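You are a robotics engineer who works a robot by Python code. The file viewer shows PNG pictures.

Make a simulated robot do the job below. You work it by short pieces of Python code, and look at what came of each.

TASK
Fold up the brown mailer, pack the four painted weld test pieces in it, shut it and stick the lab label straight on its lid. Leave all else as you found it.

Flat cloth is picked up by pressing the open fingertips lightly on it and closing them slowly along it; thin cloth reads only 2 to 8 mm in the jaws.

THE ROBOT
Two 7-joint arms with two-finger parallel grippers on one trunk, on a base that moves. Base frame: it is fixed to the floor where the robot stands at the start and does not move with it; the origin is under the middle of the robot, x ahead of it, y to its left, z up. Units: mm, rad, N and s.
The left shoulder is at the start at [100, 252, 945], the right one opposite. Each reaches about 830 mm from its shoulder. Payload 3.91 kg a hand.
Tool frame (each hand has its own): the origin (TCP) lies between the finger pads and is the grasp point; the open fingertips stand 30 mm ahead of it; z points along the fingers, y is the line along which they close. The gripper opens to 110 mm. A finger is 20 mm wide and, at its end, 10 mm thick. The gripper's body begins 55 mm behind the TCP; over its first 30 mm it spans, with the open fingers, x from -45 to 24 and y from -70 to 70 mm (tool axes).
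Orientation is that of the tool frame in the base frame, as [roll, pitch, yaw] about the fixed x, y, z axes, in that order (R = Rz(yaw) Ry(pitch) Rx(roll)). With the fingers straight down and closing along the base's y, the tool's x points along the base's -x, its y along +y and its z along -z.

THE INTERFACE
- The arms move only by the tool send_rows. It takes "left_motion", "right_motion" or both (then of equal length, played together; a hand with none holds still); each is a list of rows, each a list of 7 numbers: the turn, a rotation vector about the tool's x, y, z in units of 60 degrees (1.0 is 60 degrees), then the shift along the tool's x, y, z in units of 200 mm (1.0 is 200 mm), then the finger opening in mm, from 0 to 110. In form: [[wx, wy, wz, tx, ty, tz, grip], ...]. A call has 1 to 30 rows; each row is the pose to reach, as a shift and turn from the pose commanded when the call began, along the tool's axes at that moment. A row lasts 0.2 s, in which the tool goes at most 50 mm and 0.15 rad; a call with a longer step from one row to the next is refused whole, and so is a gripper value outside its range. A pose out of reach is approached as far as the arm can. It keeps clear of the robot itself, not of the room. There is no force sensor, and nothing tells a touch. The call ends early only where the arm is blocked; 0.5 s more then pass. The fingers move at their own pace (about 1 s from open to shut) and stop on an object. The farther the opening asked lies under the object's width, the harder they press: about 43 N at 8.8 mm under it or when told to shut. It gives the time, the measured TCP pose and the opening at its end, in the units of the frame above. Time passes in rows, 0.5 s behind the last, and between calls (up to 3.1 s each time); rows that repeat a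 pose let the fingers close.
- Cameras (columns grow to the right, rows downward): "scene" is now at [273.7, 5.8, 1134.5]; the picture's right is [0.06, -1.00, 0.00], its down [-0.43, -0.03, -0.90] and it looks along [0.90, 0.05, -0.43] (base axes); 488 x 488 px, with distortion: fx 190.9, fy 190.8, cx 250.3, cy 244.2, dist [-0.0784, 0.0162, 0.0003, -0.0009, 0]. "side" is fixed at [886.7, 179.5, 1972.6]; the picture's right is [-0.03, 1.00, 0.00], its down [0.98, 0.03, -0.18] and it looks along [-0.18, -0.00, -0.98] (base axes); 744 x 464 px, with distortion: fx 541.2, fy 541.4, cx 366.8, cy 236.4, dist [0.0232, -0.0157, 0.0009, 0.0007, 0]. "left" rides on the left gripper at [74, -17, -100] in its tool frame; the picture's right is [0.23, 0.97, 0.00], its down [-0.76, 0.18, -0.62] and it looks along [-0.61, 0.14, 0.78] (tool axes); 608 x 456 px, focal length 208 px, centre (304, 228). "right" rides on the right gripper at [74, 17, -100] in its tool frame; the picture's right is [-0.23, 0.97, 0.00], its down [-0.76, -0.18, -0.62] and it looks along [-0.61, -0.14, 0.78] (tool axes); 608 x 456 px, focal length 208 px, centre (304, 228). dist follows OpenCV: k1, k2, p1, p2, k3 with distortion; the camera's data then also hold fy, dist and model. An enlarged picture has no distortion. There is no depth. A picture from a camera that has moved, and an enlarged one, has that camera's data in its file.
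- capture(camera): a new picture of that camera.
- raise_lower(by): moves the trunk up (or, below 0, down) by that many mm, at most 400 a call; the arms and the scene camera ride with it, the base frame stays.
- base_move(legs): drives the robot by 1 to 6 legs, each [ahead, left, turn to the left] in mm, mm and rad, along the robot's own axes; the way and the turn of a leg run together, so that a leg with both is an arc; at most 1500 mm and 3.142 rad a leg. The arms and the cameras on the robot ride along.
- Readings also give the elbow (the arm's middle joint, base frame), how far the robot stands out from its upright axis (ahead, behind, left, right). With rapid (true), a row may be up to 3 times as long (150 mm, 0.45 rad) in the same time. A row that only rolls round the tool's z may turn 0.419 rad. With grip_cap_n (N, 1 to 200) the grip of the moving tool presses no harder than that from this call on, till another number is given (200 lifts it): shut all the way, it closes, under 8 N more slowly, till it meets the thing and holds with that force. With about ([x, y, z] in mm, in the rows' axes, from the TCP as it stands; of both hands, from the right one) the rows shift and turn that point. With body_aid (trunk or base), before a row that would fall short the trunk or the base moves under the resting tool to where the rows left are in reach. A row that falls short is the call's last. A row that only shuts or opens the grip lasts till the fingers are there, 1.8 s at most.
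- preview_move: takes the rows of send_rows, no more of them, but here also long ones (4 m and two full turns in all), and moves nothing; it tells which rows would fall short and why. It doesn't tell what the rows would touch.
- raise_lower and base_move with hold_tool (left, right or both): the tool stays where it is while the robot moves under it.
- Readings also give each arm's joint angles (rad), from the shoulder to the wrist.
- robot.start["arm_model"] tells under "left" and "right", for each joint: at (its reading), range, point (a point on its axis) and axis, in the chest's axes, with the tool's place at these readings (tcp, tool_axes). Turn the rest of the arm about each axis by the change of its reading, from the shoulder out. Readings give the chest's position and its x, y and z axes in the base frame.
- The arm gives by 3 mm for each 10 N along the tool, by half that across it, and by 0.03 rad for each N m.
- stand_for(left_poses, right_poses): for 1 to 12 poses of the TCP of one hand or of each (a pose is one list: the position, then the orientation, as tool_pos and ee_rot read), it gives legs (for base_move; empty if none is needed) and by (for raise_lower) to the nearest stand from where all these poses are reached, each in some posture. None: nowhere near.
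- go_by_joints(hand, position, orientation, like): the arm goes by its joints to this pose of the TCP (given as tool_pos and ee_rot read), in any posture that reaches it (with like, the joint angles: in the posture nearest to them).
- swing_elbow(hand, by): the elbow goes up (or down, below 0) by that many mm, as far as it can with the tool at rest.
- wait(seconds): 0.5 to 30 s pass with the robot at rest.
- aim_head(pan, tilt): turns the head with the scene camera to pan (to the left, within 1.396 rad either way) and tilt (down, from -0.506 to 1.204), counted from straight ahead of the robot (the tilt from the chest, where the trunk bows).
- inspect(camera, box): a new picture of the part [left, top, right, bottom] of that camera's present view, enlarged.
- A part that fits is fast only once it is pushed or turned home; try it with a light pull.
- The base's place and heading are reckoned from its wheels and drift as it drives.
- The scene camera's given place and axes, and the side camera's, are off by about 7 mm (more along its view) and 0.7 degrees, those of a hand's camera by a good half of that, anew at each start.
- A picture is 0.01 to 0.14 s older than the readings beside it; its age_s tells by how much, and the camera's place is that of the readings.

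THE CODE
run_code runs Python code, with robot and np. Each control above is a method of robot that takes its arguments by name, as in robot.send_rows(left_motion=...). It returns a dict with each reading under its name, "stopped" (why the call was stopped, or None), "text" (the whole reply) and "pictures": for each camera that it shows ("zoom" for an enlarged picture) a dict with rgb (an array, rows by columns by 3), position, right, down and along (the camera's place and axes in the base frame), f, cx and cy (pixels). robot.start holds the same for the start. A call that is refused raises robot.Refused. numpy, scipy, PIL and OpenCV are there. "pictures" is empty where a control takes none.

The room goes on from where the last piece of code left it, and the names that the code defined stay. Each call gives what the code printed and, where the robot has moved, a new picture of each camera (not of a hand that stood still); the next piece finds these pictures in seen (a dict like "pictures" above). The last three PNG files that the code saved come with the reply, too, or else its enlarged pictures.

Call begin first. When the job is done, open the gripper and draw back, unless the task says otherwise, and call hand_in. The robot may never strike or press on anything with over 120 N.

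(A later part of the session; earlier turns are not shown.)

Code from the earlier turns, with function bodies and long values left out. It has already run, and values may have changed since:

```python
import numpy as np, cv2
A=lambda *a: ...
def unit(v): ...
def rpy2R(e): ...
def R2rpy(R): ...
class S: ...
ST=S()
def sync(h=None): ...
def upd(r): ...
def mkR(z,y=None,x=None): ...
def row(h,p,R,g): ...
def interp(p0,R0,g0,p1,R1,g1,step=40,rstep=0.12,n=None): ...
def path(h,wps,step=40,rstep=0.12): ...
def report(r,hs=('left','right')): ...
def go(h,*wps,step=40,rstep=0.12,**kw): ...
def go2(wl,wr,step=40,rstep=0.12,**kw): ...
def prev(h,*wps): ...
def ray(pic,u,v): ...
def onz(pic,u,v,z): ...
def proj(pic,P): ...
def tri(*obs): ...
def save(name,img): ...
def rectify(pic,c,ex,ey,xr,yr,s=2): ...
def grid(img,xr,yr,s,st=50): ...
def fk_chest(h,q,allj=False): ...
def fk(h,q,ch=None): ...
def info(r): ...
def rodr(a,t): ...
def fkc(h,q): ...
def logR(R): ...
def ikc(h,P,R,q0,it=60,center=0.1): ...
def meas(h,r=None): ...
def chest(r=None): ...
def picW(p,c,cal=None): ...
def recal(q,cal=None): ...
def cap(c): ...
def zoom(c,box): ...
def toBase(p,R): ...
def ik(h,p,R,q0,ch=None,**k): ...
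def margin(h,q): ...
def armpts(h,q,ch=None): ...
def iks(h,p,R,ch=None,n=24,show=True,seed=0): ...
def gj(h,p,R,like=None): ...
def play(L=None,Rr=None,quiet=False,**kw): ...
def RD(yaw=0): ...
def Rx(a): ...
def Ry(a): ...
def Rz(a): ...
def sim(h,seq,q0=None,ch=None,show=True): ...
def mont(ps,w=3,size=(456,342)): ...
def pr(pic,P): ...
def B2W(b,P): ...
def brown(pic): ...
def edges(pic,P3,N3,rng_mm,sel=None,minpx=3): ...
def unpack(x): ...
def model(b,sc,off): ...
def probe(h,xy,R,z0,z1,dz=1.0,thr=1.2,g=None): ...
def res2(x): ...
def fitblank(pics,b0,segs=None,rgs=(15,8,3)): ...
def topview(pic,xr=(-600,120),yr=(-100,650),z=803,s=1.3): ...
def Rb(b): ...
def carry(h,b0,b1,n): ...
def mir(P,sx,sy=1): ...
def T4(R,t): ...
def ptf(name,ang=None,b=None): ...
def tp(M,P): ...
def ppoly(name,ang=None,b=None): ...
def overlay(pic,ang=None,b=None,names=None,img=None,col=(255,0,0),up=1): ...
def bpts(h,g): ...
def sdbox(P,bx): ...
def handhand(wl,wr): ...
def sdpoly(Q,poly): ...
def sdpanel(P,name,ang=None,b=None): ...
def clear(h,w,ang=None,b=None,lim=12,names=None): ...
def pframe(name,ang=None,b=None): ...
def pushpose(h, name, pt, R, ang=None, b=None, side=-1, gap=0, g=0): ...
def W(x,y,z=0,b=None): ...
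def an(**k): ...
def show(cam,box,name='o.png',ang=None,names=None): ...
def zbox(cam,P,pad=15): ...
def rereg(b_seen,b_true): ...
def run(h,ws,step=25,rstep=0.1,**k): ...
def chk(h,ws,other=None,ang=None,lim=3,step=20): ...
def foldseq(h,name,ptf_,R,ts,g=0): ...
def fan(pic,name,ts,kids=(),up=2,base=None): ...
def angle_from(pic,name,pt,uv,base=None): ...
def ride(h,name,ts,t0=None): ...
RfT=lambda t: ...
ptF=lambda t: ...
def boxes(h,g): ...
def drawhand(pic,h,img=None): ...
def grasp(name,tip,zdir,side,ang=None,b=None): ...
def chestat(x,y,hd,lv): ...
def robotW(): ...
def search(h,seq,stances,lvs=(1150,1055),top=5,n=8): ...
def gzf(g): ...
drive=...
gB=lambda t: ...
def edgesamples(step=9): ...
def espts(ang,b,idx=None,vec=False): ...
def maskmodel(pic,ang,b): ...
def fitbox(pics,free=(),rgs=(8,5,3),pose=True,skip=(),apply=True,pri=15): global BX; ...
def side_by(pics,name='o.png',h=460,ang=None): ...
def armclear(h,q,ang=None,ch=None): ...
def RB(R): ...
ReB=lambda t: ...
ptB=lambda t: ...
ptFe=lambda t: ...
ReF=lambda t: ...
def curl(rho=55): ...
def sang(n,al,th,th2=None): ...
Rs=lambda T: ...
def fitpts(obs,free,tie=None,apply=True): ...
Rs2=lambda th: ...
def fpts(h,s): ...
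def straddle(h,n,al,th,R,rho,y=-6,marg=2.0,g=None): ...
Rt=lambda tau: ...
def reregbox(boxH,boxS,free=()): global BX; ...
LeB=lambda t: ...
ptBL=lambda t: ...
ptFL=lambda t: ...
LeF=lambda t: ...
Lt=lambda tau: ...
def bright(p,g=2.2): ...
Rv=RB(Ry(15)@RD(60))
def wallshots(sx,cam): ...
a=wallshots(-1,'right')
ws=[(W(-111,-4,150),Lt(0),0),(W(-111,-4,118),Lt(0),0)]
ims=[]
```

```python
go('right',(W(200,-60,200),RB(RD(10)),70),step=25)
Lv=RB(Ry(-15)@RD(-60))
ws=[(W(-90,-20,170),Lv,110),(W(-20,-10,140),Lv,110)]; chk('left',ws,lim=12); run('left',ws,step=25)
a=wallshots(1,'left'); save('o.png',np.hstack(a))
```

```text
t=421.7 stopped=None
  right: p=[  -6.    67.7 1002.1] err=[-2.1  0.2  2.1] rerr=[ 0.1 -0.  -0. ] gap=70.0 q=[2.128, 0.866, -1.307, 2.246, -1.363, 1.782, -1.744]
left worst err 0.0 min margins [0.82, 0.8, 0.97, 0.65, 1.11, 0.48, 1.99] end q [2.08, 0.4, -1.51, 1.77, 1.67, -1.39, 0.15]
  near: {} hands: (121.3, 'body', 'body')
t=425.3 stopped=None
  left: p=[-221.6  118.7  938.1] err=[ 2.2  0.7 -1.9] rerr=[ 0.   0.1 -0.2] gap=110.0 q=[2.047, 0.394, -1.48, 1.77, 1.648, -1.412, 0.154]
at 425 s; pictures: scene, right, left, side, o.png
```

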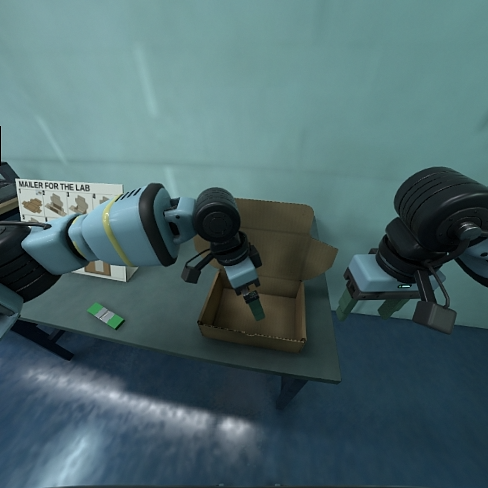

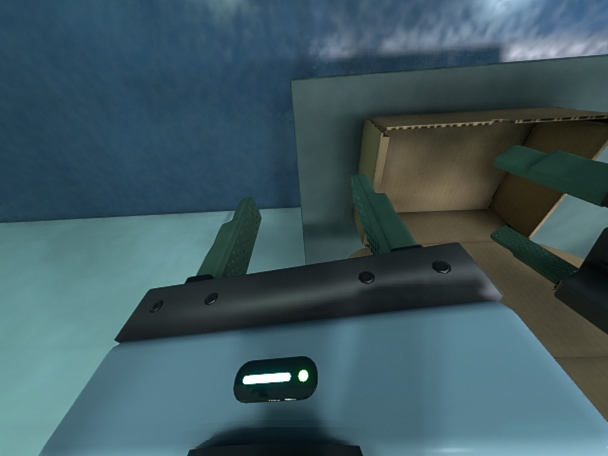

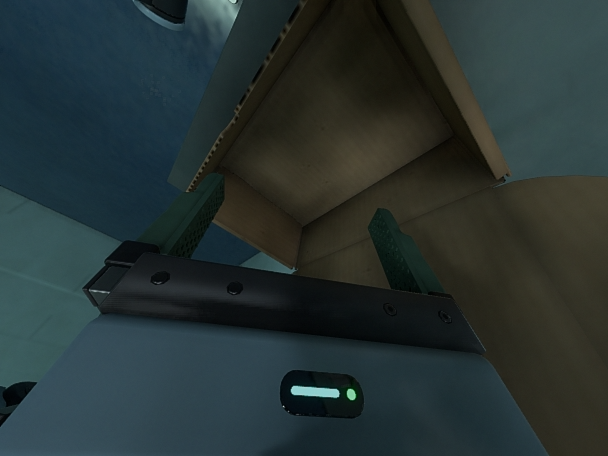

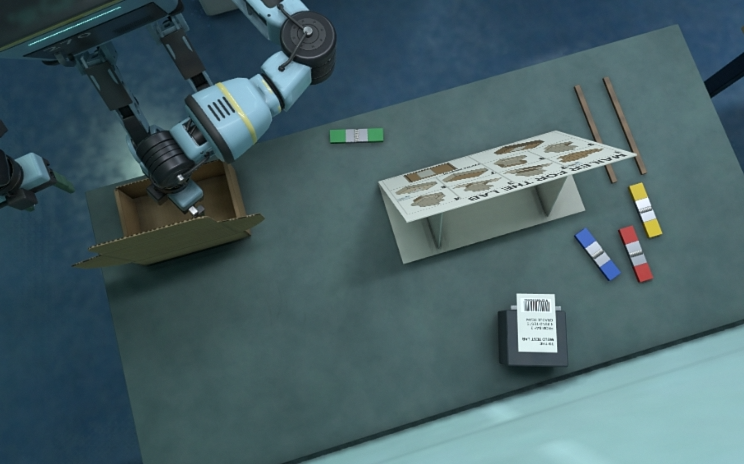

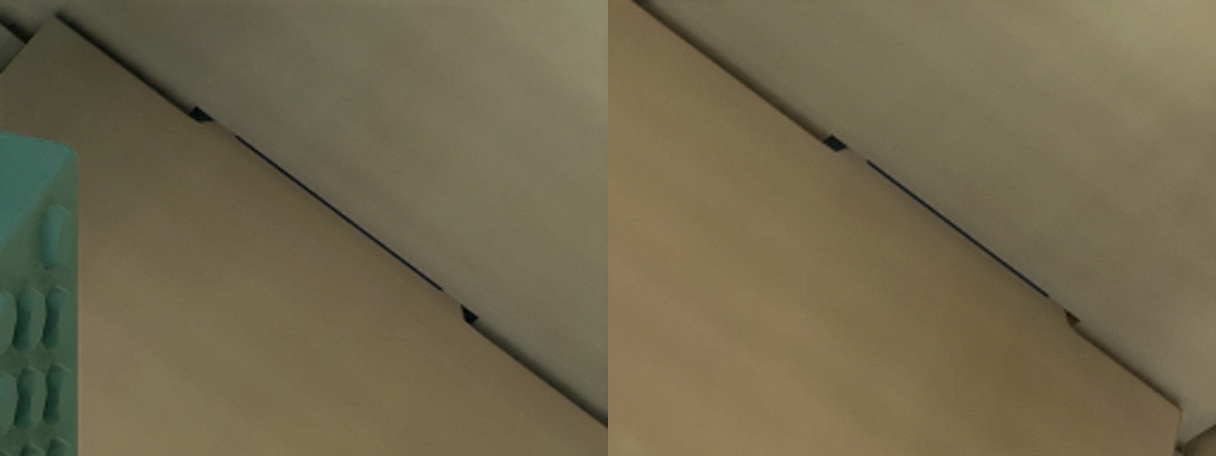

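```python
go('left',(W(-113,-6,165),Lt(0),36),step=25)
ws=[(W(60,-25,190),Rv,110),(W(40,-10,140),Rv,110)]; run('right',ws,step=25)
go('left',(W(-113,-6,66),Lt(0),36),step=15)
go('left',(W(-115,-6,66),None,0,7),grip_cap_n=200)
shot=lambda: bright(zoom('right',zbox('right',[W(-112,18,2),W(-112,62,2),W(-112,40,14)],6)))
ims=[shot()]
go('left',(None,None,0,3),grip_cap_n=14)
go('left',(W(-115,-6,50),None,0,10))
ims.append(shot())
save('o.png',np.hstack(ims))
```

```text
t=427.5 stopped=None
  left: p=[-317.1  121.9  963.1] err=[-0.3 -0.3 -1.9] rerr=[-0.1 -0.1  0.1] gap=36.4 q=[2.208, 0.511, -1.569, 1.791, 1.688, -1.606, 1.117]
t=430.6 stopped=None
  right: p=[-166.2  118.3  940.2] err=[-2.4  0.5  0.2] rerr=[ 0.2 -0.1  0.3] gap=109.9 q=[1.943, 0.503, -1.337, 1.93, -1.635, 1.508, -2.623]
t=432.5 stopped=None
  left: p=[-316.7  122.3  864.1] err=[ 0.1  0.1 -1.9] rerr=[-0.  -0.1 -0.2] gap=36.4 q=[2.037, 0.504, -1.667, 1.784, 1.506, -1.463, 1.119]
t=434.8 stopped=None
  left: p=[-319.5  121.8  866.1] err=[-0.7 -0.4  0.1] rerr=[-0.  -0.1 -0.2] gap=8.3 q=[2.035, 0.511, -1.667, 1.787, 1.506, -1.463, 1.115]
t=435.5 stopped=None
  left: p=[-319.8  122.1  866.1] err=[-1.  -0.   0.1] rerr=[-0.  -0.1 -0.2] gap=8.7 q=[2.035, 0.51, -1.667, 1.785, 1.506, -1.464, 1.114]
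t=437.8 stopped=None
  left: p=[-319.3  122.4  858.4] err=[-0.5  0.2  8.4] rerr=[ 0.2 -0.1 -0.1] gap=9.3 q=[2.021, 0.508, -1.669, 1.778, 1.491, -1.454, 1.112]
at 438 s; pictures: scene, right, left, side, o.png
```

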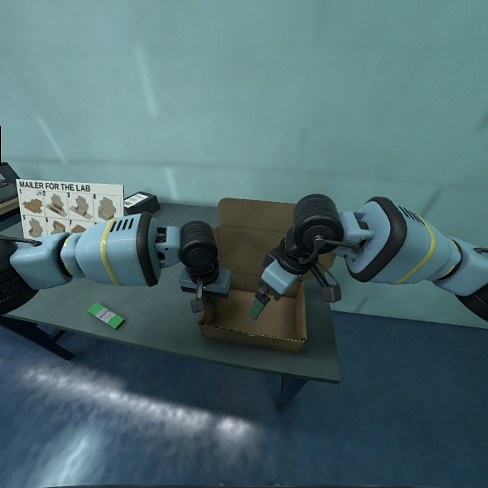

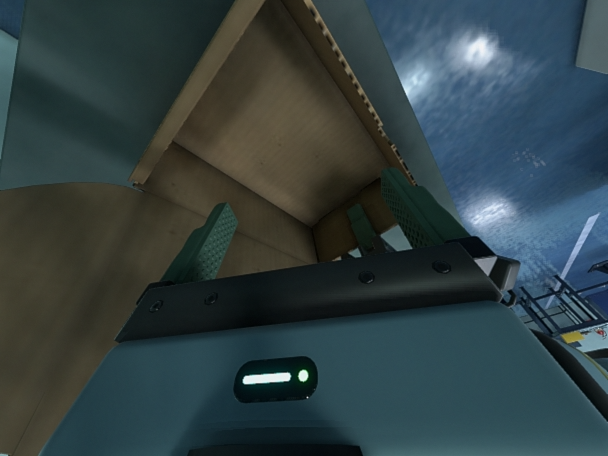

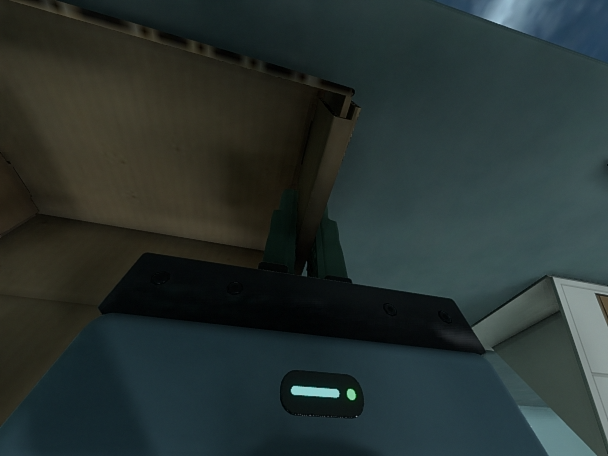

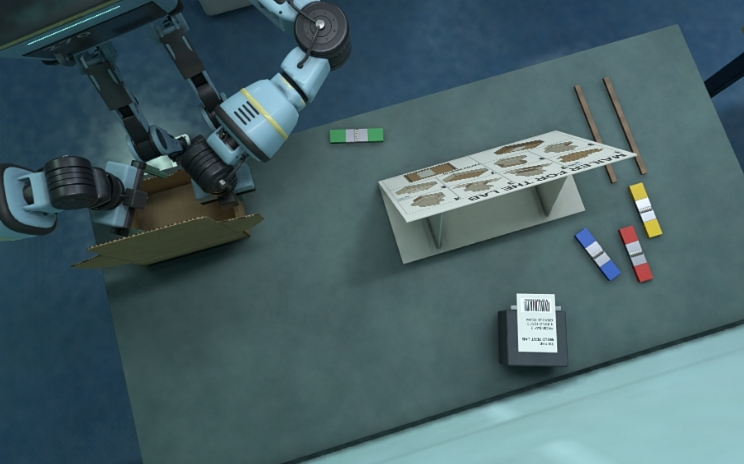

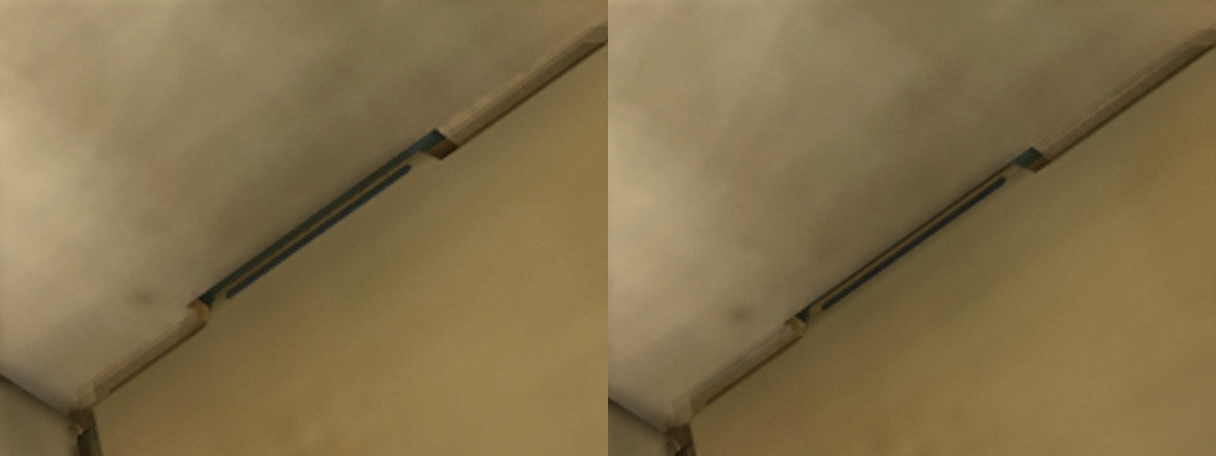

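```python
go('left',(W(-115,-6,46),None,0,3))
ims=[shot()]
go('left',(W(-115,-6,44),None,14,3),(None,None,22,3),(None,None,36,3))
ims.append(shot())
save('o.png',np.hstack(ims))
```

```text
t=438.6 stopped=None
  left: p=[-318.9  122.6  852.8] err=[-0.   0.4  6.8] rerr=[ 0.2  0.  -0.1] gap=9.4 q=[2.012, 0.506, -1.674, 1.777, 1.48, -1.447, 1.115]
t=441.2 stopped=None
  left: p=[-319.5  123.8  842.1] err=[-0.7  1.6 -1.9] rerr=[ 0.   0.1 -0.1] gap=36.6 q=[1.997, 0.504, -1.684, 1.773, 1.466, -1.436, 1.115]
at 441 s; pictures: scene, left, side, o.png
```

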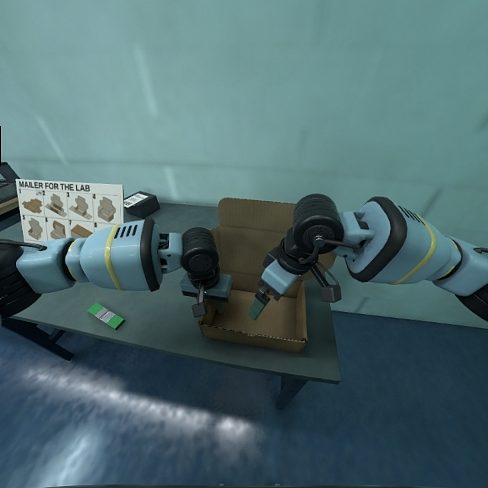

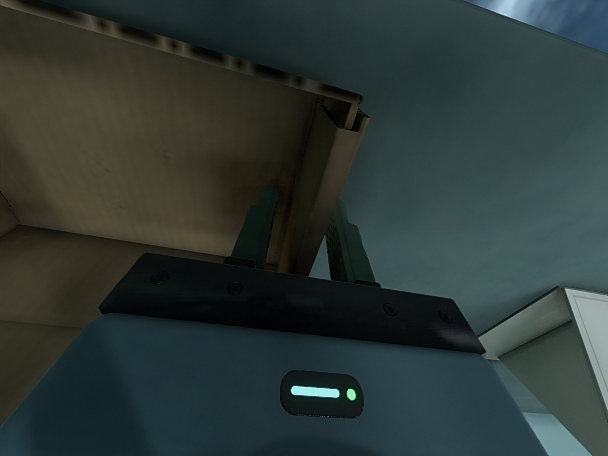

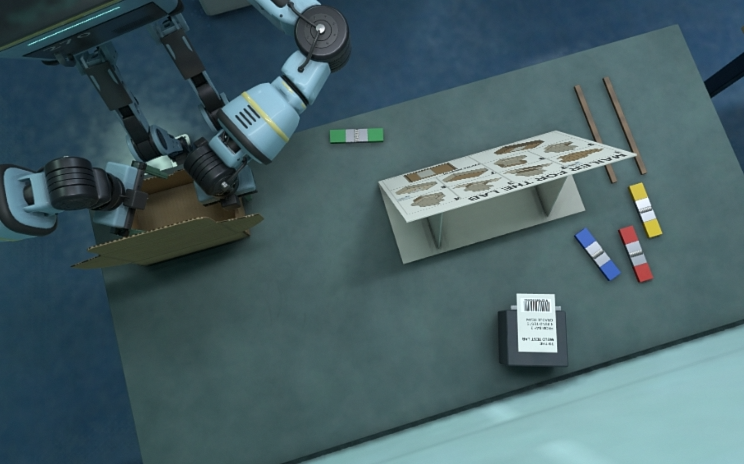

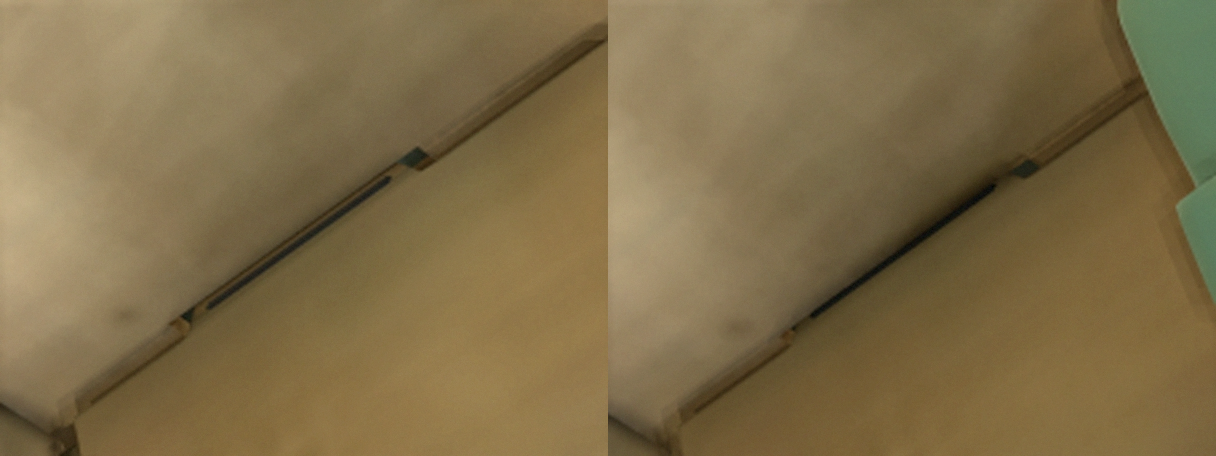

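```python
go('left',(W(-115,-6,135),None,36),step=20)
go('left',(W(-108,-4,135),None,0,5),(W(-108,-4,116),None,0,3))
go('left',(W(-108,-4,102),None,0,8)); ims=[shot()]
go('left',(W(-108,-4,150),),step=15); go('left',(W(-200,-30,170),None,0),step=25)
ims+=wallshots(-1,'right')
save('o.png',np.hstack(ims))
```

```text
t=442.6 stopped=None
  left: p=[-318.8  121.3  933. ] err=[ 0.1 -0.9 -2. ] rerr=[ 0.   0.1 -0.1] gap=36.6 q=[2.147, 0.517, -1.592, 1.803, 1.625, -1.569, 1.121]
t=444.7 stopped=None
  left: p=[-311.3  124.3  914.6] err=[ 0.5  0.2 -1.4] rerr=[-0.1  0.1 -0.1] gap=8.5 q=[2.129, 0.492, -1.625, 1.787, 1.602, -1.532, 1.126]
t=446.5 stopped=None
  left: p=[-311.   124.5  909.4] err=[0.8 0.3 7.4] rerr=[ 0.2  0.  -0.2] gap=0.1 q=[2.117, 0.494, -1.627, 1.785, 1.588, -1.524, 1.124]
t=447.7 stopped=None
  left: p=[-312.  125.  948.] err=[-0.2  0.8 -2. ] rerr=[-0.1  0.1 -0.2] gap=0.1 q=[2.169, 0.49, -1.574, 1.777, 1.651, -1.592, 1.122]
t=449.0 stopped=None
  left: p=[-403.5   99.5  967.6] err=[ 0.3  1.2 -2.4] rerr=[-0.  -0.  -0.2] gap=0.1 q=[2.211, 0.763, -1.564, 1.916, 1.688, -1.63, 0.991]
at 449 s; pictures: scene, left, side, o.png
```

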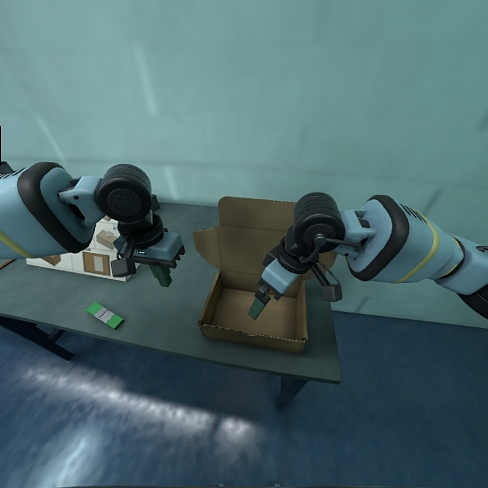

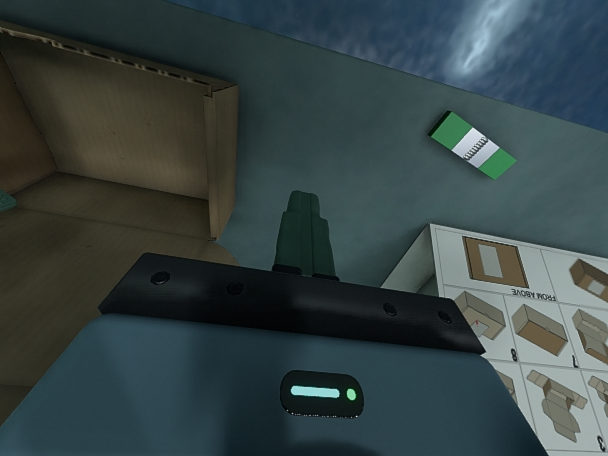

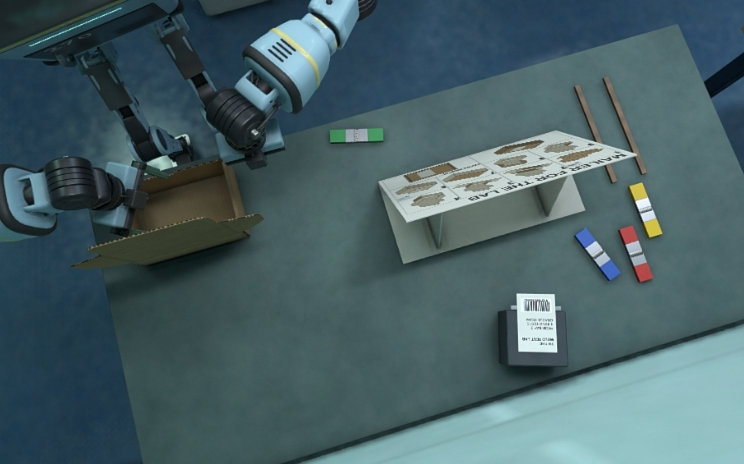

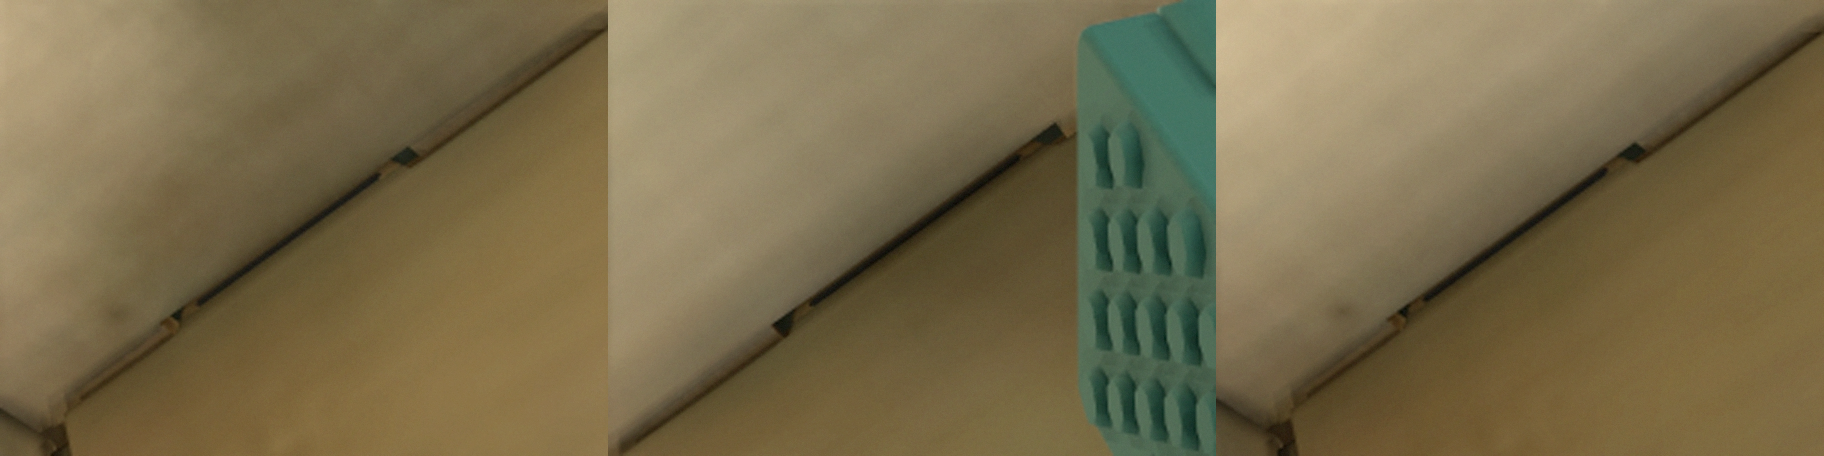

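```python
go('right',(W(108,-4,165),Rt(0),0),(W(108,-4,140),Rt(0),0,4),(W(108,-4,118),None,0,3),step=25)
go('right',(W(108,-4,103),None,0,8))
go('right',(W(108,-4,150),),step=15); go('right',(W(230,-90,230),RB(RD(10)),70),step=30)
go('left',([-570,25,950],RD(-103),70),step=30)
pG=cap('left'); pG2=zoom('side',[320,110,400,160]); pG3=zoom('scene',[70,280,150,350])
def piece(pic,col,z=810):
    hsv=cv2.cvtColor(pic['rgb'],cv2.COLOR_RGB2HSV).astype(int); H_,S_,V_=hsv[...,0],hsv[...,1],hsv[...,2]
    m={'green':(H_>50)&(H_<78)&(S_>120)&(V_>85),'red':((H_<8)|(H_>170))&(S_>120)&(V_>80),'yellow':(H_>20)&(H_<36)&(S_>140)&(V_>110),'blue':(H_>105)&(H_<122)&(S_>150)&(V_>130)}[col].astype(np.uint8)
    m=cv2.morphologyEx(m,cv2.MORPH_OPEN,np.ones((3,3),np.uint8)); n,lab,st,_=cv2.connectedComponentsWithStats(m)
    keep=np.argsort(-st[1:,4])[:2]+1; pts=[]
    for k in keep:
        c=max(cv2.findContours((lab==k).astype(np.uint8),cv2.RETR_EXTERNAL,cv2.CHAIN_APPROX_NONE)[0],key=len)[:,0]
        pts+=[onz(pic,u,v,z)[:2] for u,v in c]
    (cx,cy),(w,h),a=cv2.minAreaRect(np.array(pts,np.float32))
    if w<h: w,h,a=h,w,a+90
    a=(a+90)%180-90
    print(col,pic['cam'],'centre %.1f %.1f size %.1f x %.1f angle %.1f'%(cx,cy,w,h,a)); return cx,cy,a
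for p in (pG,pG2,pG3): piece(p,'green')
```

```text
t=452.7 stopped=None
  right: p=[-98.3 123.5 916.9] err=[-2.5 -0.2 -1.1] rerr=[-0.1 -0.2  0.1] gap=38.0 q=[1.984, 0.571, -1.429, 1.948, -1.618, 1.682, -1.609]
t=454.6 stopped=None
  right: p=[-98.1 125.3 909.9] err=[-2.3  1.5  6.9] rerr=[ 0.3 -0.2 -0. ] gap=0.0 q=[1.972, 0.572, -1.438, 1.95, -1.641, 1.674, -1.611]
t=455.8 stopped=None
  right: p=[-97.1 123.2 950.7] err=[-1.3 -0.5  0.7] rerr=[ 0.1 -0.1  0.1] gap=0.0 q=[2.033, 0.565, -1.386, 1.943, -1.559, 1.737, -1.602]
t=457.5 stopped=None
  right: p=[  22.8   39.  1029.8] err=[-3.2  1.5 -0.2] rerr=[0.4 0.1 0.2] gap=70.3 q=[2.171, 0.965, -1.244, 2.344, -1.253, 1.813, -1.728]
t=460.9 stopped=None
  left: p=[-570.4   24.3  948.4] err=[-0.4 -0.7 -1.6] rerr=[-0.  -0.  -0.2] gap=69.7 q=[2.096, 1.274, -1.489, 2.049, 1.62, -1.656, -1.183]
green left centre -608.9 51.8 size 118.2 x 29.2 angle -14.2
green side centre -609.5 50.7 size 119.6 x 29.9 angle -14.3
green scene centre -607.7 49.7 size 118.6 x 29.9 angle -14.4
at 461 s; pictures: scene, right, left, side, 455_zoom.png, 456_zoom.png
```

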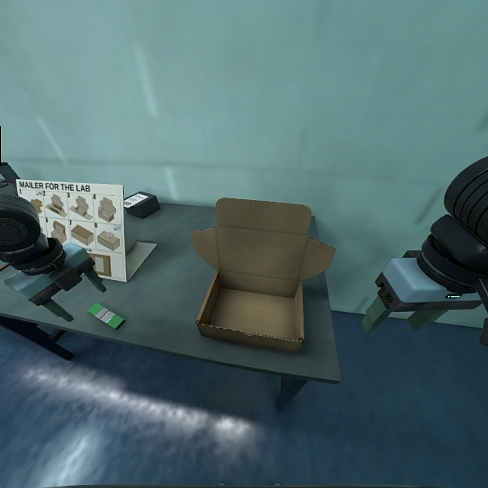

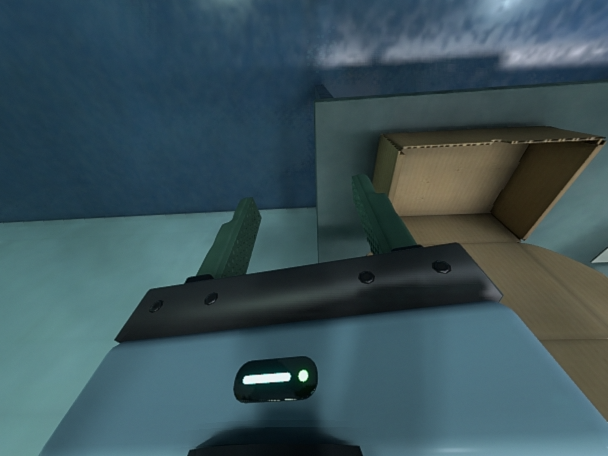

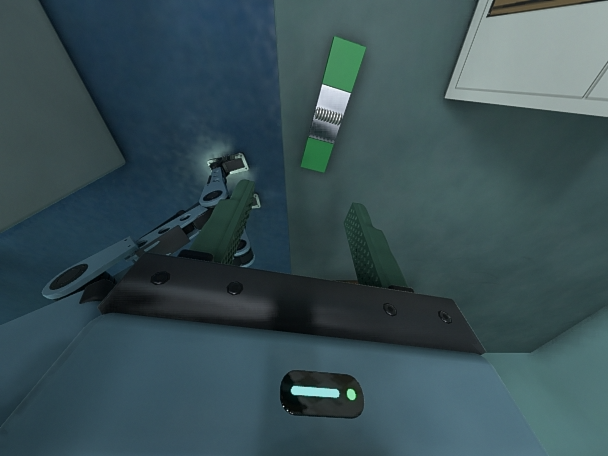

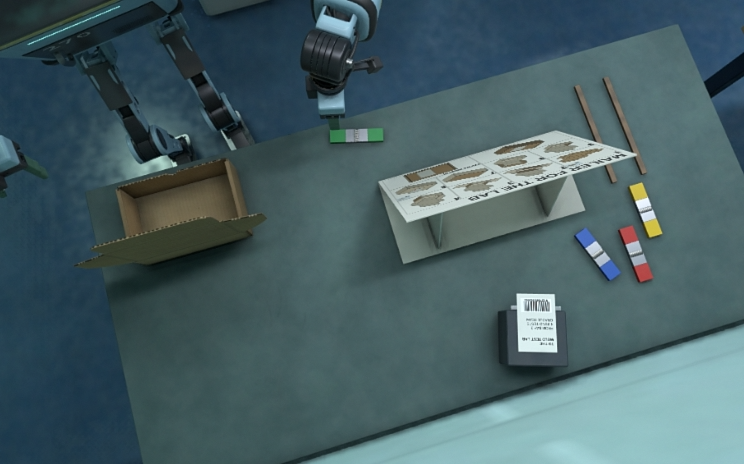

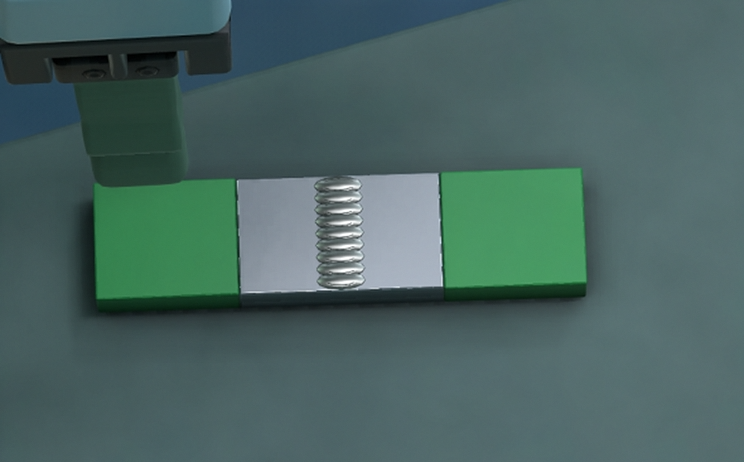

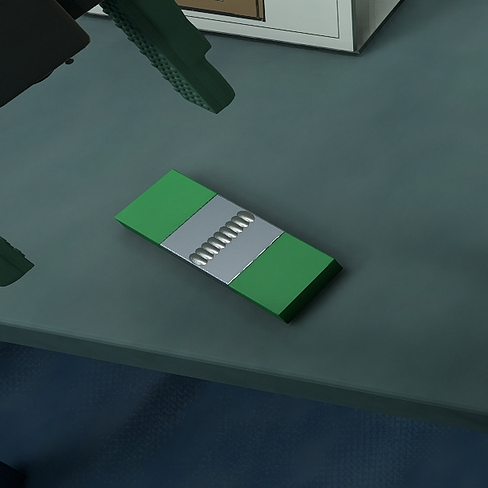

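```python
pH=zoom('scene',[170,180,340,370]); fitbox([pH],['F','B','lid'],rgs=(6,4,3))
Rg=RD(-104.3)
ws=[([-609,51,900],Rg,56),([-609,51,845],Rg,56),([-609,51,832.5],Rg,56,3)]; chk('left',ws,lim=20)
run('left',ws,step=18)
go('left',(None,None,0,6),grip_cap_n=200)
go('left',([-609,45,900],),step=15)
pc=cap('left')
ws=[([-480,40,960],RD(-60)),(W(0,-5,160),RB(RD(0))),(W(70,4,150),RB(RD(0)))]; chk('left',ws,lim=20); run('left',ws,step=25)
```

```text
box [-208.6  128.1    0. ] {'F': (85.2, 0.7), 'B': (86.7, 0.4), 'lid': (0.8, 0.6)} n [190] med 0.53
left worst err 0.0 min margins [0.89, 1.3, 1.01, 0.5, 1.27, 0.38, 1.65] end q [1.84, 1.23, -1.54, 1.85, 1.44, -1.41, -1.35]
  near: {('tip-1', 'table'): 2.5} hands: (478.8, 'wrist', 'body')
t=463.6 stopped=None
  left: p=[-609.    51.5  831.1] err=[ 0.   0.5 -1.4] rerr=[ 0.1 -0.   0.1] gap=57.9 q=[1.861, 1.236, -1.566, 1.855, 1.442, -1.395, -1.349]
t=465.4 stopped=None
  left: p=[-609.    51.5  831.1] err=[ 0.   0.5 -1.4] rerr=[ 0.1 -0.   0.1] gap=29.5 q=[1.861, 1.236, -1.566, 1.855, 1.443, -1.395, -1.349]
t=466.8 stopped=None
  left: p=[-608.6   44.7  898.7] err=[ 0.4 -0.3 -1.3] rerr=[ 0.1 -0.   0.1] gap=29.5 q=[1.99, 1.278, -1.52, 1.913, 1.532, -1.543, -1.346]
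left worst err 0.0 min margins [0.73, 0.41, 0.93, 0.41, 1.14, 0.35, 1.73] end q [2.22, 0.01, -1.64, 1.45, 1.72, -1.52, 1.27]
  near: {} hands: (55.5, 'cam', 'body')
t=471.9 stopped=None
  left: p=[-137.1  130.3  946.9] err=[ 1.5 -1.8 -3.1] rerr=[ 0.2  0.3 -0.4] gap=29.5 q=[2.133, 0.01, -1.546, 1.461, 1.616, -1.604, 1.285]
at 472 s; pictures: scene, left, side, 458_zoom.png
```

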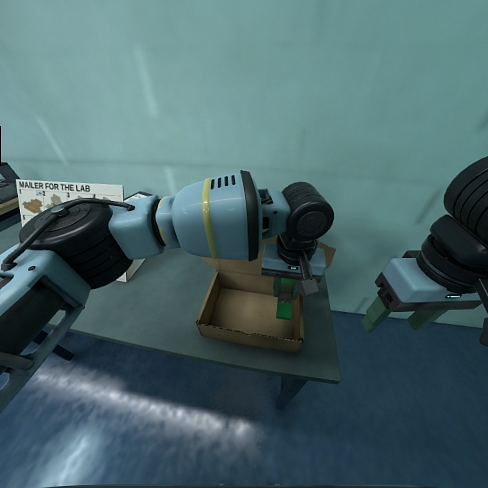

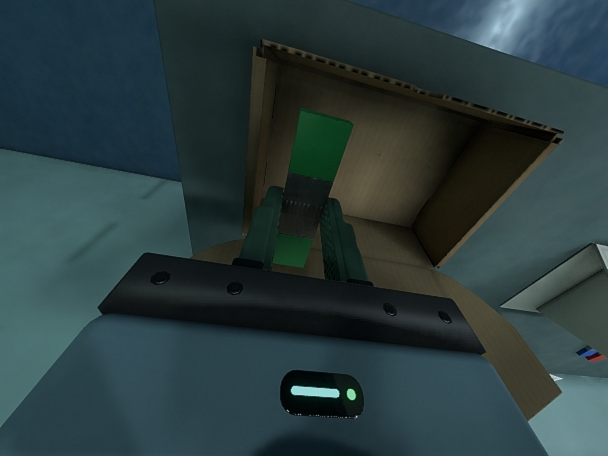

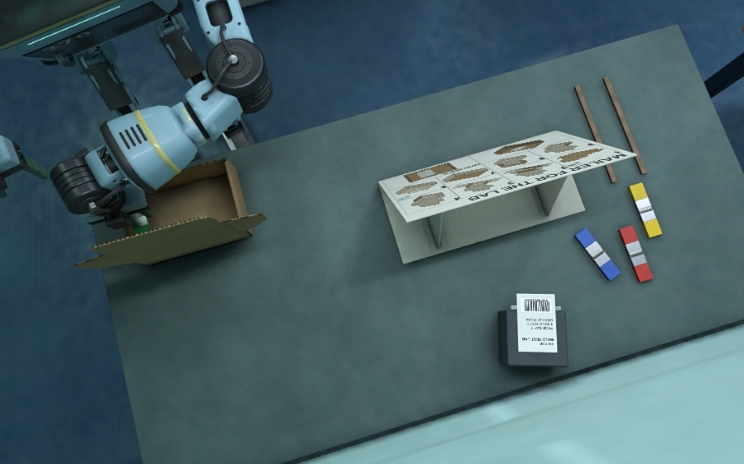

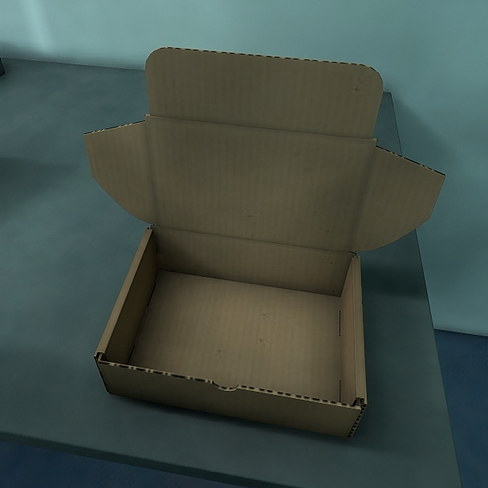

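```python
def place(x,y=4,zt=34.5):
    go('left',(W(x,y,120),RB(RD(0))),(W(x,y,55),),step=16)
    go('left',(W(x,y,zt+3),None,None,4),(W(x,y,zt),None,None,3))
    go('left',(None,None,37,4))
    go('left',(W(x,y,60),None,37,3),(W(x,y,150),),step=20)
place(70)
pL=cap('left'); 
go('left',(W(-150,-70,210),),([-480,-20,1040],RD(0),60),step=30)
pH=zoom('scene',[170,180,340,370])
for c,box in (('yellow',[620,170,680,250]),('red',[610,215,670,295]),('blue',[565,215,630,295])):
    p=zoom('side',box); globals()['P'+c]=piece(p,c)
pD=zoom('side',[485,280,585,380]); save('o.png',pH['rgb'])
```

```text
t=473.7 stopped=None
  left: p=[-137.9  131.4  853.2] err=[ 0.7 -0.7 -1.8] rerr=[0.2 0.1 0. ] gap=29.5 q=[1.993, 0.003, -1.656, 1.442, 1.489, -1.478, 1.285]
t=475.3 stopped=None
  left: p=[-138.1  131.6  833.5] err=[ 0.6 -0.5 -1. ] rerr=[-0.1  0.2  0. ] gap=29.5 q=[1.962, 0.0, -1.672, 1.424, 1.464, -1.457, 1.276]
t=476.5 stopped=None
  left: p=[-138.9  131.1  833.3] err=[-0.3 -1.  -1.2] rerr=[-0.1  0.2  0. ] gap=37.5 q=[1.96, 0.0, -1.674, 1.422, 1.463, -1.456, 1.276]
t=478.5 stopped=None
  left: p=[-138.4  131.9  949.1] err=[ 0.3 -0.2 -0.9] rerr=[-0.1  0.2  0. ] gap=37.5 q=[2.14, 0.007, -1.545, 1.454, 1.625, -1.607, 1.288]
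t=481.6 stopped=None
  left: p=[-480.5  -21.1 1036.4] err=[-0.5 -1.1 -3.6] rerr=[ 0.5 -0.   0. ] gap=59.5 q=[2.21, 1.152, -1.323, 2.26, 1.854, -1.817, 0.988]
yellow side centre -1169.0 392.3 size 119.4 x 29.6 angle -89.7
red side centre -1114.3 476.9 size 119.8 x 29.9 angle -89.5
blue side centre -1035.3 454.6 size 119.7 x 29.7 angle -71.7
at 482 s; pictures: scene, left, side, o.png
```

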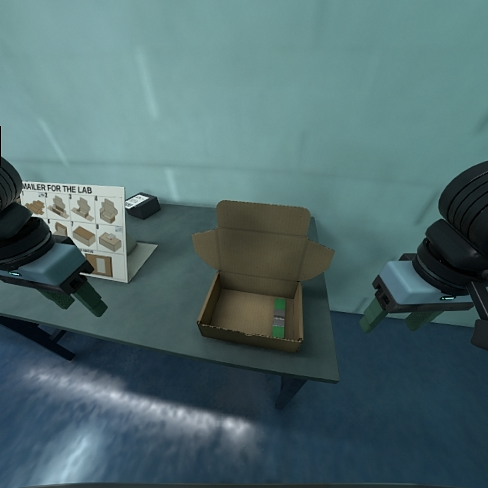

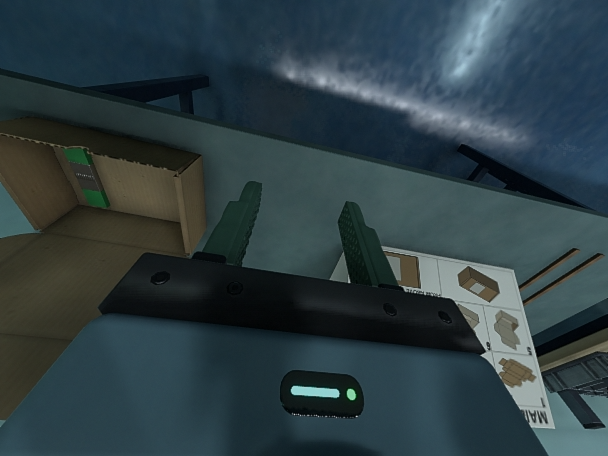

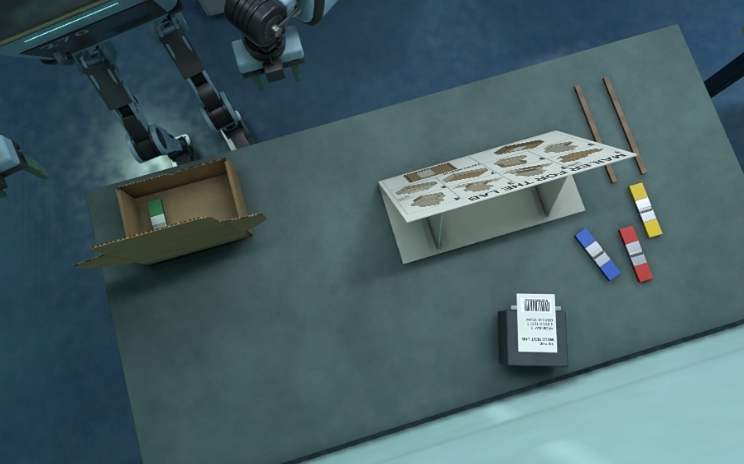

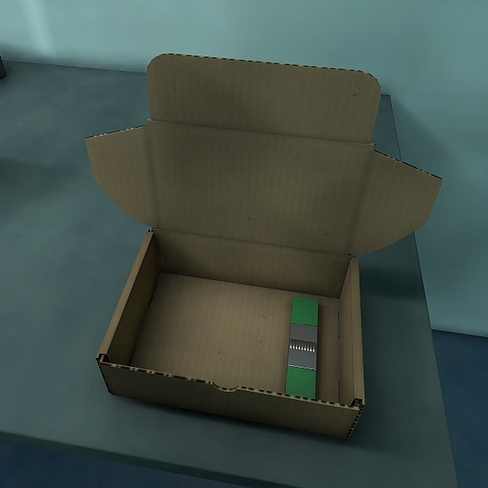

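```python
s0=picW(robot.start['pictures']['side'],'side')
def onx(pic,u,v,x): o,d=ray(pic,u,v); return o+d*(x-o[0])/d[0]
print(onz(s0,378,181,802),onz(s0,403,263,802),onz(s0,585,210,802),onx(s0,636,155,-1045),onx(s0,407,221,-625))
def sdboard(P):
    a=A(162,802); b_=A(262,1075); d=unit(b_-a); L=np.linalg.norm(b_-a); Q=P[:,1:]-a
    loc=np.c_[P[:,0],Q@d,Q@A(-d[1],d[0])]
    return np.minimum.reduce([sdbox(loc,((-1047,-623),(0,L),(-4,4))),sdbox(P,((-1047,-623),(160,358),(800,805))),sdbox(P,((-965,-700),(225,350),(800,985)))])
def boardclear(h,seq,q0=None,ch=None):
    w_,qs=sim(h,seq,q0,ch); m=(999,)
    for w,q in zip(seq,qs):
        P=armpts(h,q,ch); L=np.vstack([np.linspace(P[3],P[5],12),np.linspace(P[1],P[3],8)]); rad=np.r_[[62]*10,50,50,[65]*8]
        m=min(m,(round(float((sdboard(L)-rad).min())),'arm'))
        for n,Pp in bpts(h,w[2]).items(): m=min(m,(round(float(sdboard(Pp@w[1].T+w[0]).min())),n))
    print('  board clearance',m,'elbow x min',min(armpts(h,q,ch)[3,0] for q in qs).round()); return m
for x,y,lv in [(-960,-215,1055),(-1000,-215,1055),(-1000,-230,959)]:
  ch=chestat(x,y,0,lv); print(x,y,lv)
  for c in (Pyellow,Pred,Pblue):
    R=RD(c[2]+90); pts=[([-1280,120,1000],RD(0),56),([-1200,380,920],RD(0),56),([c[0],c[1],900],R,56),([c[0],c[1],832],R,56)]
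    seq=[]; 
    for a_,b_ in zip(pts[:-1],pts[1:]): seq+=interp(A(a_[0]),a_[1],56,A(b_[0]),b_[1],56,30)
    boardclear('left',seq,ST.last['left_joint angles'],ch)
```

```text
[-626.7  164.3  802. ] [-626.8  356.3  802. ] [-1046.2   355.2   802. ] [-1045.    314.4  1062.8] [-625.   319.6 1085.7]
-960 -215 1055
left worst err 0.0 min margins [0.63, 0.99, 0.93, 0.22, 0.91, 0.12, 1.89] end q [2.15, 0.59, -1.63, 1.4, 1.58, -1.51, 0.82]
  board clearance (84, 'fin-1') elbow x min -1519.0
left worst err 0.0 min margins [0.63, 0.59, 0.97, 0.22, 0.91, 0.12, 1.89] end q [2.13, 0.19, -1.6, 0.74, 1.58, -1.53, 0.55]
  board clearance (88, 'arm') elbow x min -1519.0
left worst err 0.0 min margins [0.63, 0.48, 0.95, 0.22, 0.91, 0.12, 1.89] end q [2.13, 0.08, -1.61, 0.78, 1.59, -1.52, 1.02]
  board clearance (15, 'cam') elbow x min -1519.0
-1000 -215 1055
left worst err 0.0 min margins [0.62, 0.9, 0.92, 0.2, 0.9, 0.16, 1.75] end q [2.16, 0.5, -1.64, 1.37, 1.59, -1.5, 0.88]
  board clearance (84, 'fin-1') elbow x min -1541.0
left worst err 0.0 min margins [0.62, 0.48, 0.96, 0.2, 0.9, 0.16, 1.75] end q [2.13, 0.09, -1.6, 0.64, 1.58, -1.53, 0.56]
  board clearance (90, 'arm') elbow x min -1541.0
left worst err 0.0 min margins [0.62, 0.34, 0.96, 0.2, 0.9, 0.16, 1.75] end q [2.13, -0.05, -1.6, 0.63, 1.58, -1.53, 1.0]
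  board clearance (15, 'cam') elbow x min -1541.0
-1000 -230 959
left worst err 1.8 min margins [0.3, 0.86, 0.97, 0.39, 0.69, 0.0, 1.73] end q [2.41, 0.5, -1.6, 1.36, 1.7, -1.65, 0.88]
  board clearance (84, 'fin-1') elbow x min -1523.0
left worst err 1.8 min margins [0.3, 0.38, 0.98, 0.36, 0.69, 0.0, 1.73] end q [2.37, 0.08, -1.58, 0.63, 1.64, -1.67, 0.56]
  board clearance (73, 'arm') elbow x min -1523.0
left worst err 1.8 min margins [0.3, 0.23, 0.98, 0.33, 0.69, 0.0, 1.73] end q [2.38, -0.06, -1.57, 0.61, 1.65, -1.67, 0.99]
  board clearance (12, 'arm') elbow x min -1523.0
at 482 s; pictures: none, as the robot has not moved
```

```python
def sdboard(P):
    a=A(163,802); b_=A(318,1078); d=unit(b_-a); L=np.linalg.norm(b_-a); Q=P[:,1:]-a
    loc=np.c_[P[:,0],Q@d,Q@A(-d[1],d[0])]
    return np.minimum.reduce([sdbox(loc,((-1047,-623),(0,L),(-4,4))),sdbox(P,((-1047,-623),(160,358),(800,805))),sdbox(P,((-965,-700),(240,350),(800,1000)))])
def rel(dx,dy,z):
    x,y,hd=robotW(); return A(x,y,0)+Rz(hd)@A(dx,dy,z)
def relR(R): return Rz(robotW()[2])@R
go2([(rel(-330,330,1010),relR(RD(0)),56)],[(rel(390,290,1020),relR(RD(0)),40)],step=30)
drive(-850,-345,0)
upd(robot.aim_head(pan=0.7,tilt=0.65)); pA=cap('scene'); pL=cap('left')
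save('rect.png',np.hstack([topview(pA,(-2100,-900),(-500,700),800,0.5),topview(pL,(-2100,-900),(-500,700),800,0.5)]))
```

```text
t=483.2 stopped=None
  left: p=[-513.2  -68.7 1008.5] err=[ 0.2  1.5 -1.5] rerr=[-0.1 -0.1 -0.2] gap=56.5 q=[2.152, 1.381, -1.326, 2.407, 1.827, -1.773, 1.056]
  right: p=[ 202.     9.4 1019.9] err=[-1.3 -0.1 -0.1] rerr=[0.1 0.1 0.1] gap=41.8 q=[2.023, 1.651, -1.14, 2.421, -1.276, 1.817, -2.342]
robot [-877.2 -339.    -1.6] None []
at 492 s; pictures: scene, right, left, side, rect.png
```

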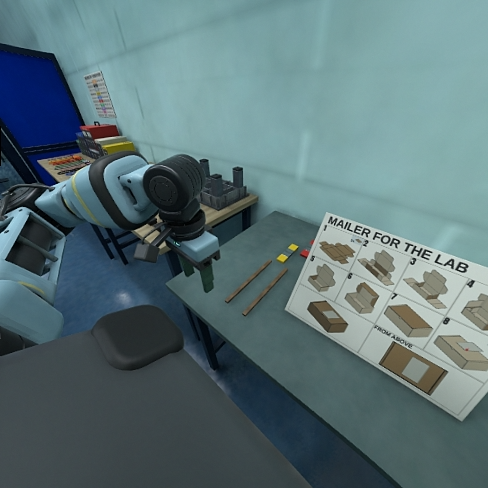

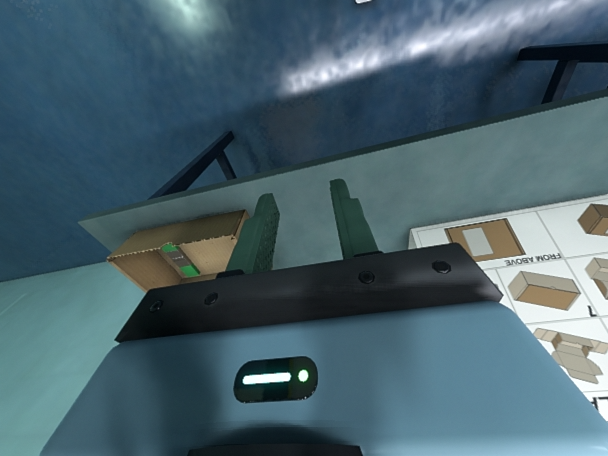

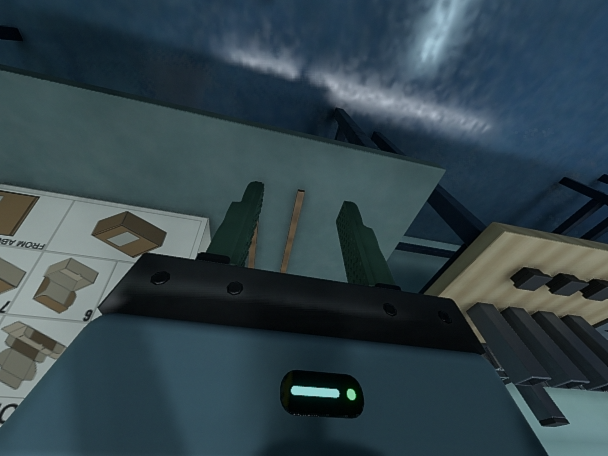

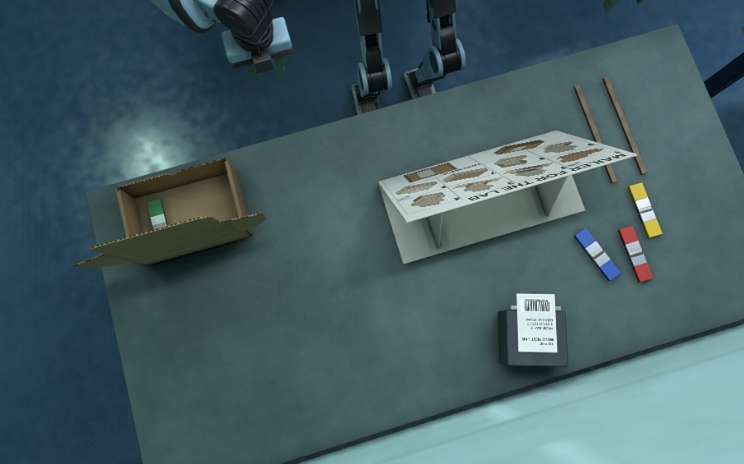

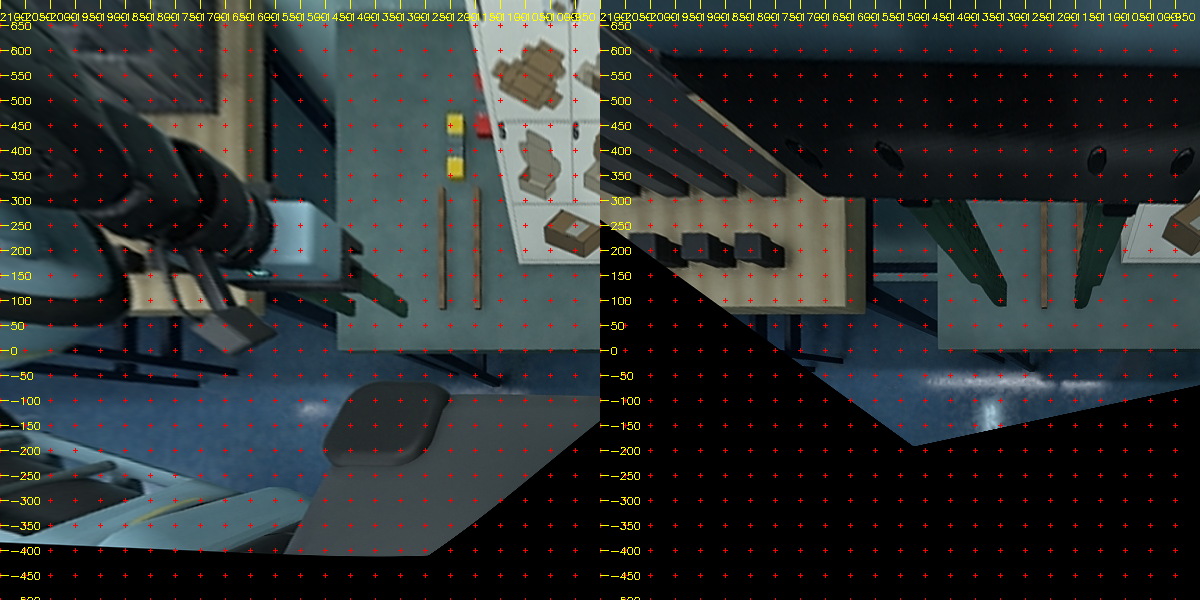

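```python
upd(robot.aim_head(pan=0.3,tilt=0.6))
sc=cap('scene'); pY=zoom('scene',zbox('scene',[[-1169,330,810],[-1169,455,810]],25)); y_=piece(pY,'yellow')
rereg(A(y_[0],y_[1],0),A(Pyellow[0],Pyellow[1],0))
drive(-990,-225,-8)
r=upd(robot.raise_lower(by=-45)); sync(); print(chest()[0],meas('left')[0],meas('right')[0],r['stopped'])
```

```text
yellow scene centre -1182.2 396.9 size 119.7 x 29.5 angle 89.8
robot [-992.3 -223.3   -8. ] None []
[-984.5 -162.6 1079.2] [-1270.1   152.9   963.4] [-563.7   15.4  973.9] None
at 497 s; pictures: scene, right, left, side, 486_zoom.png
```

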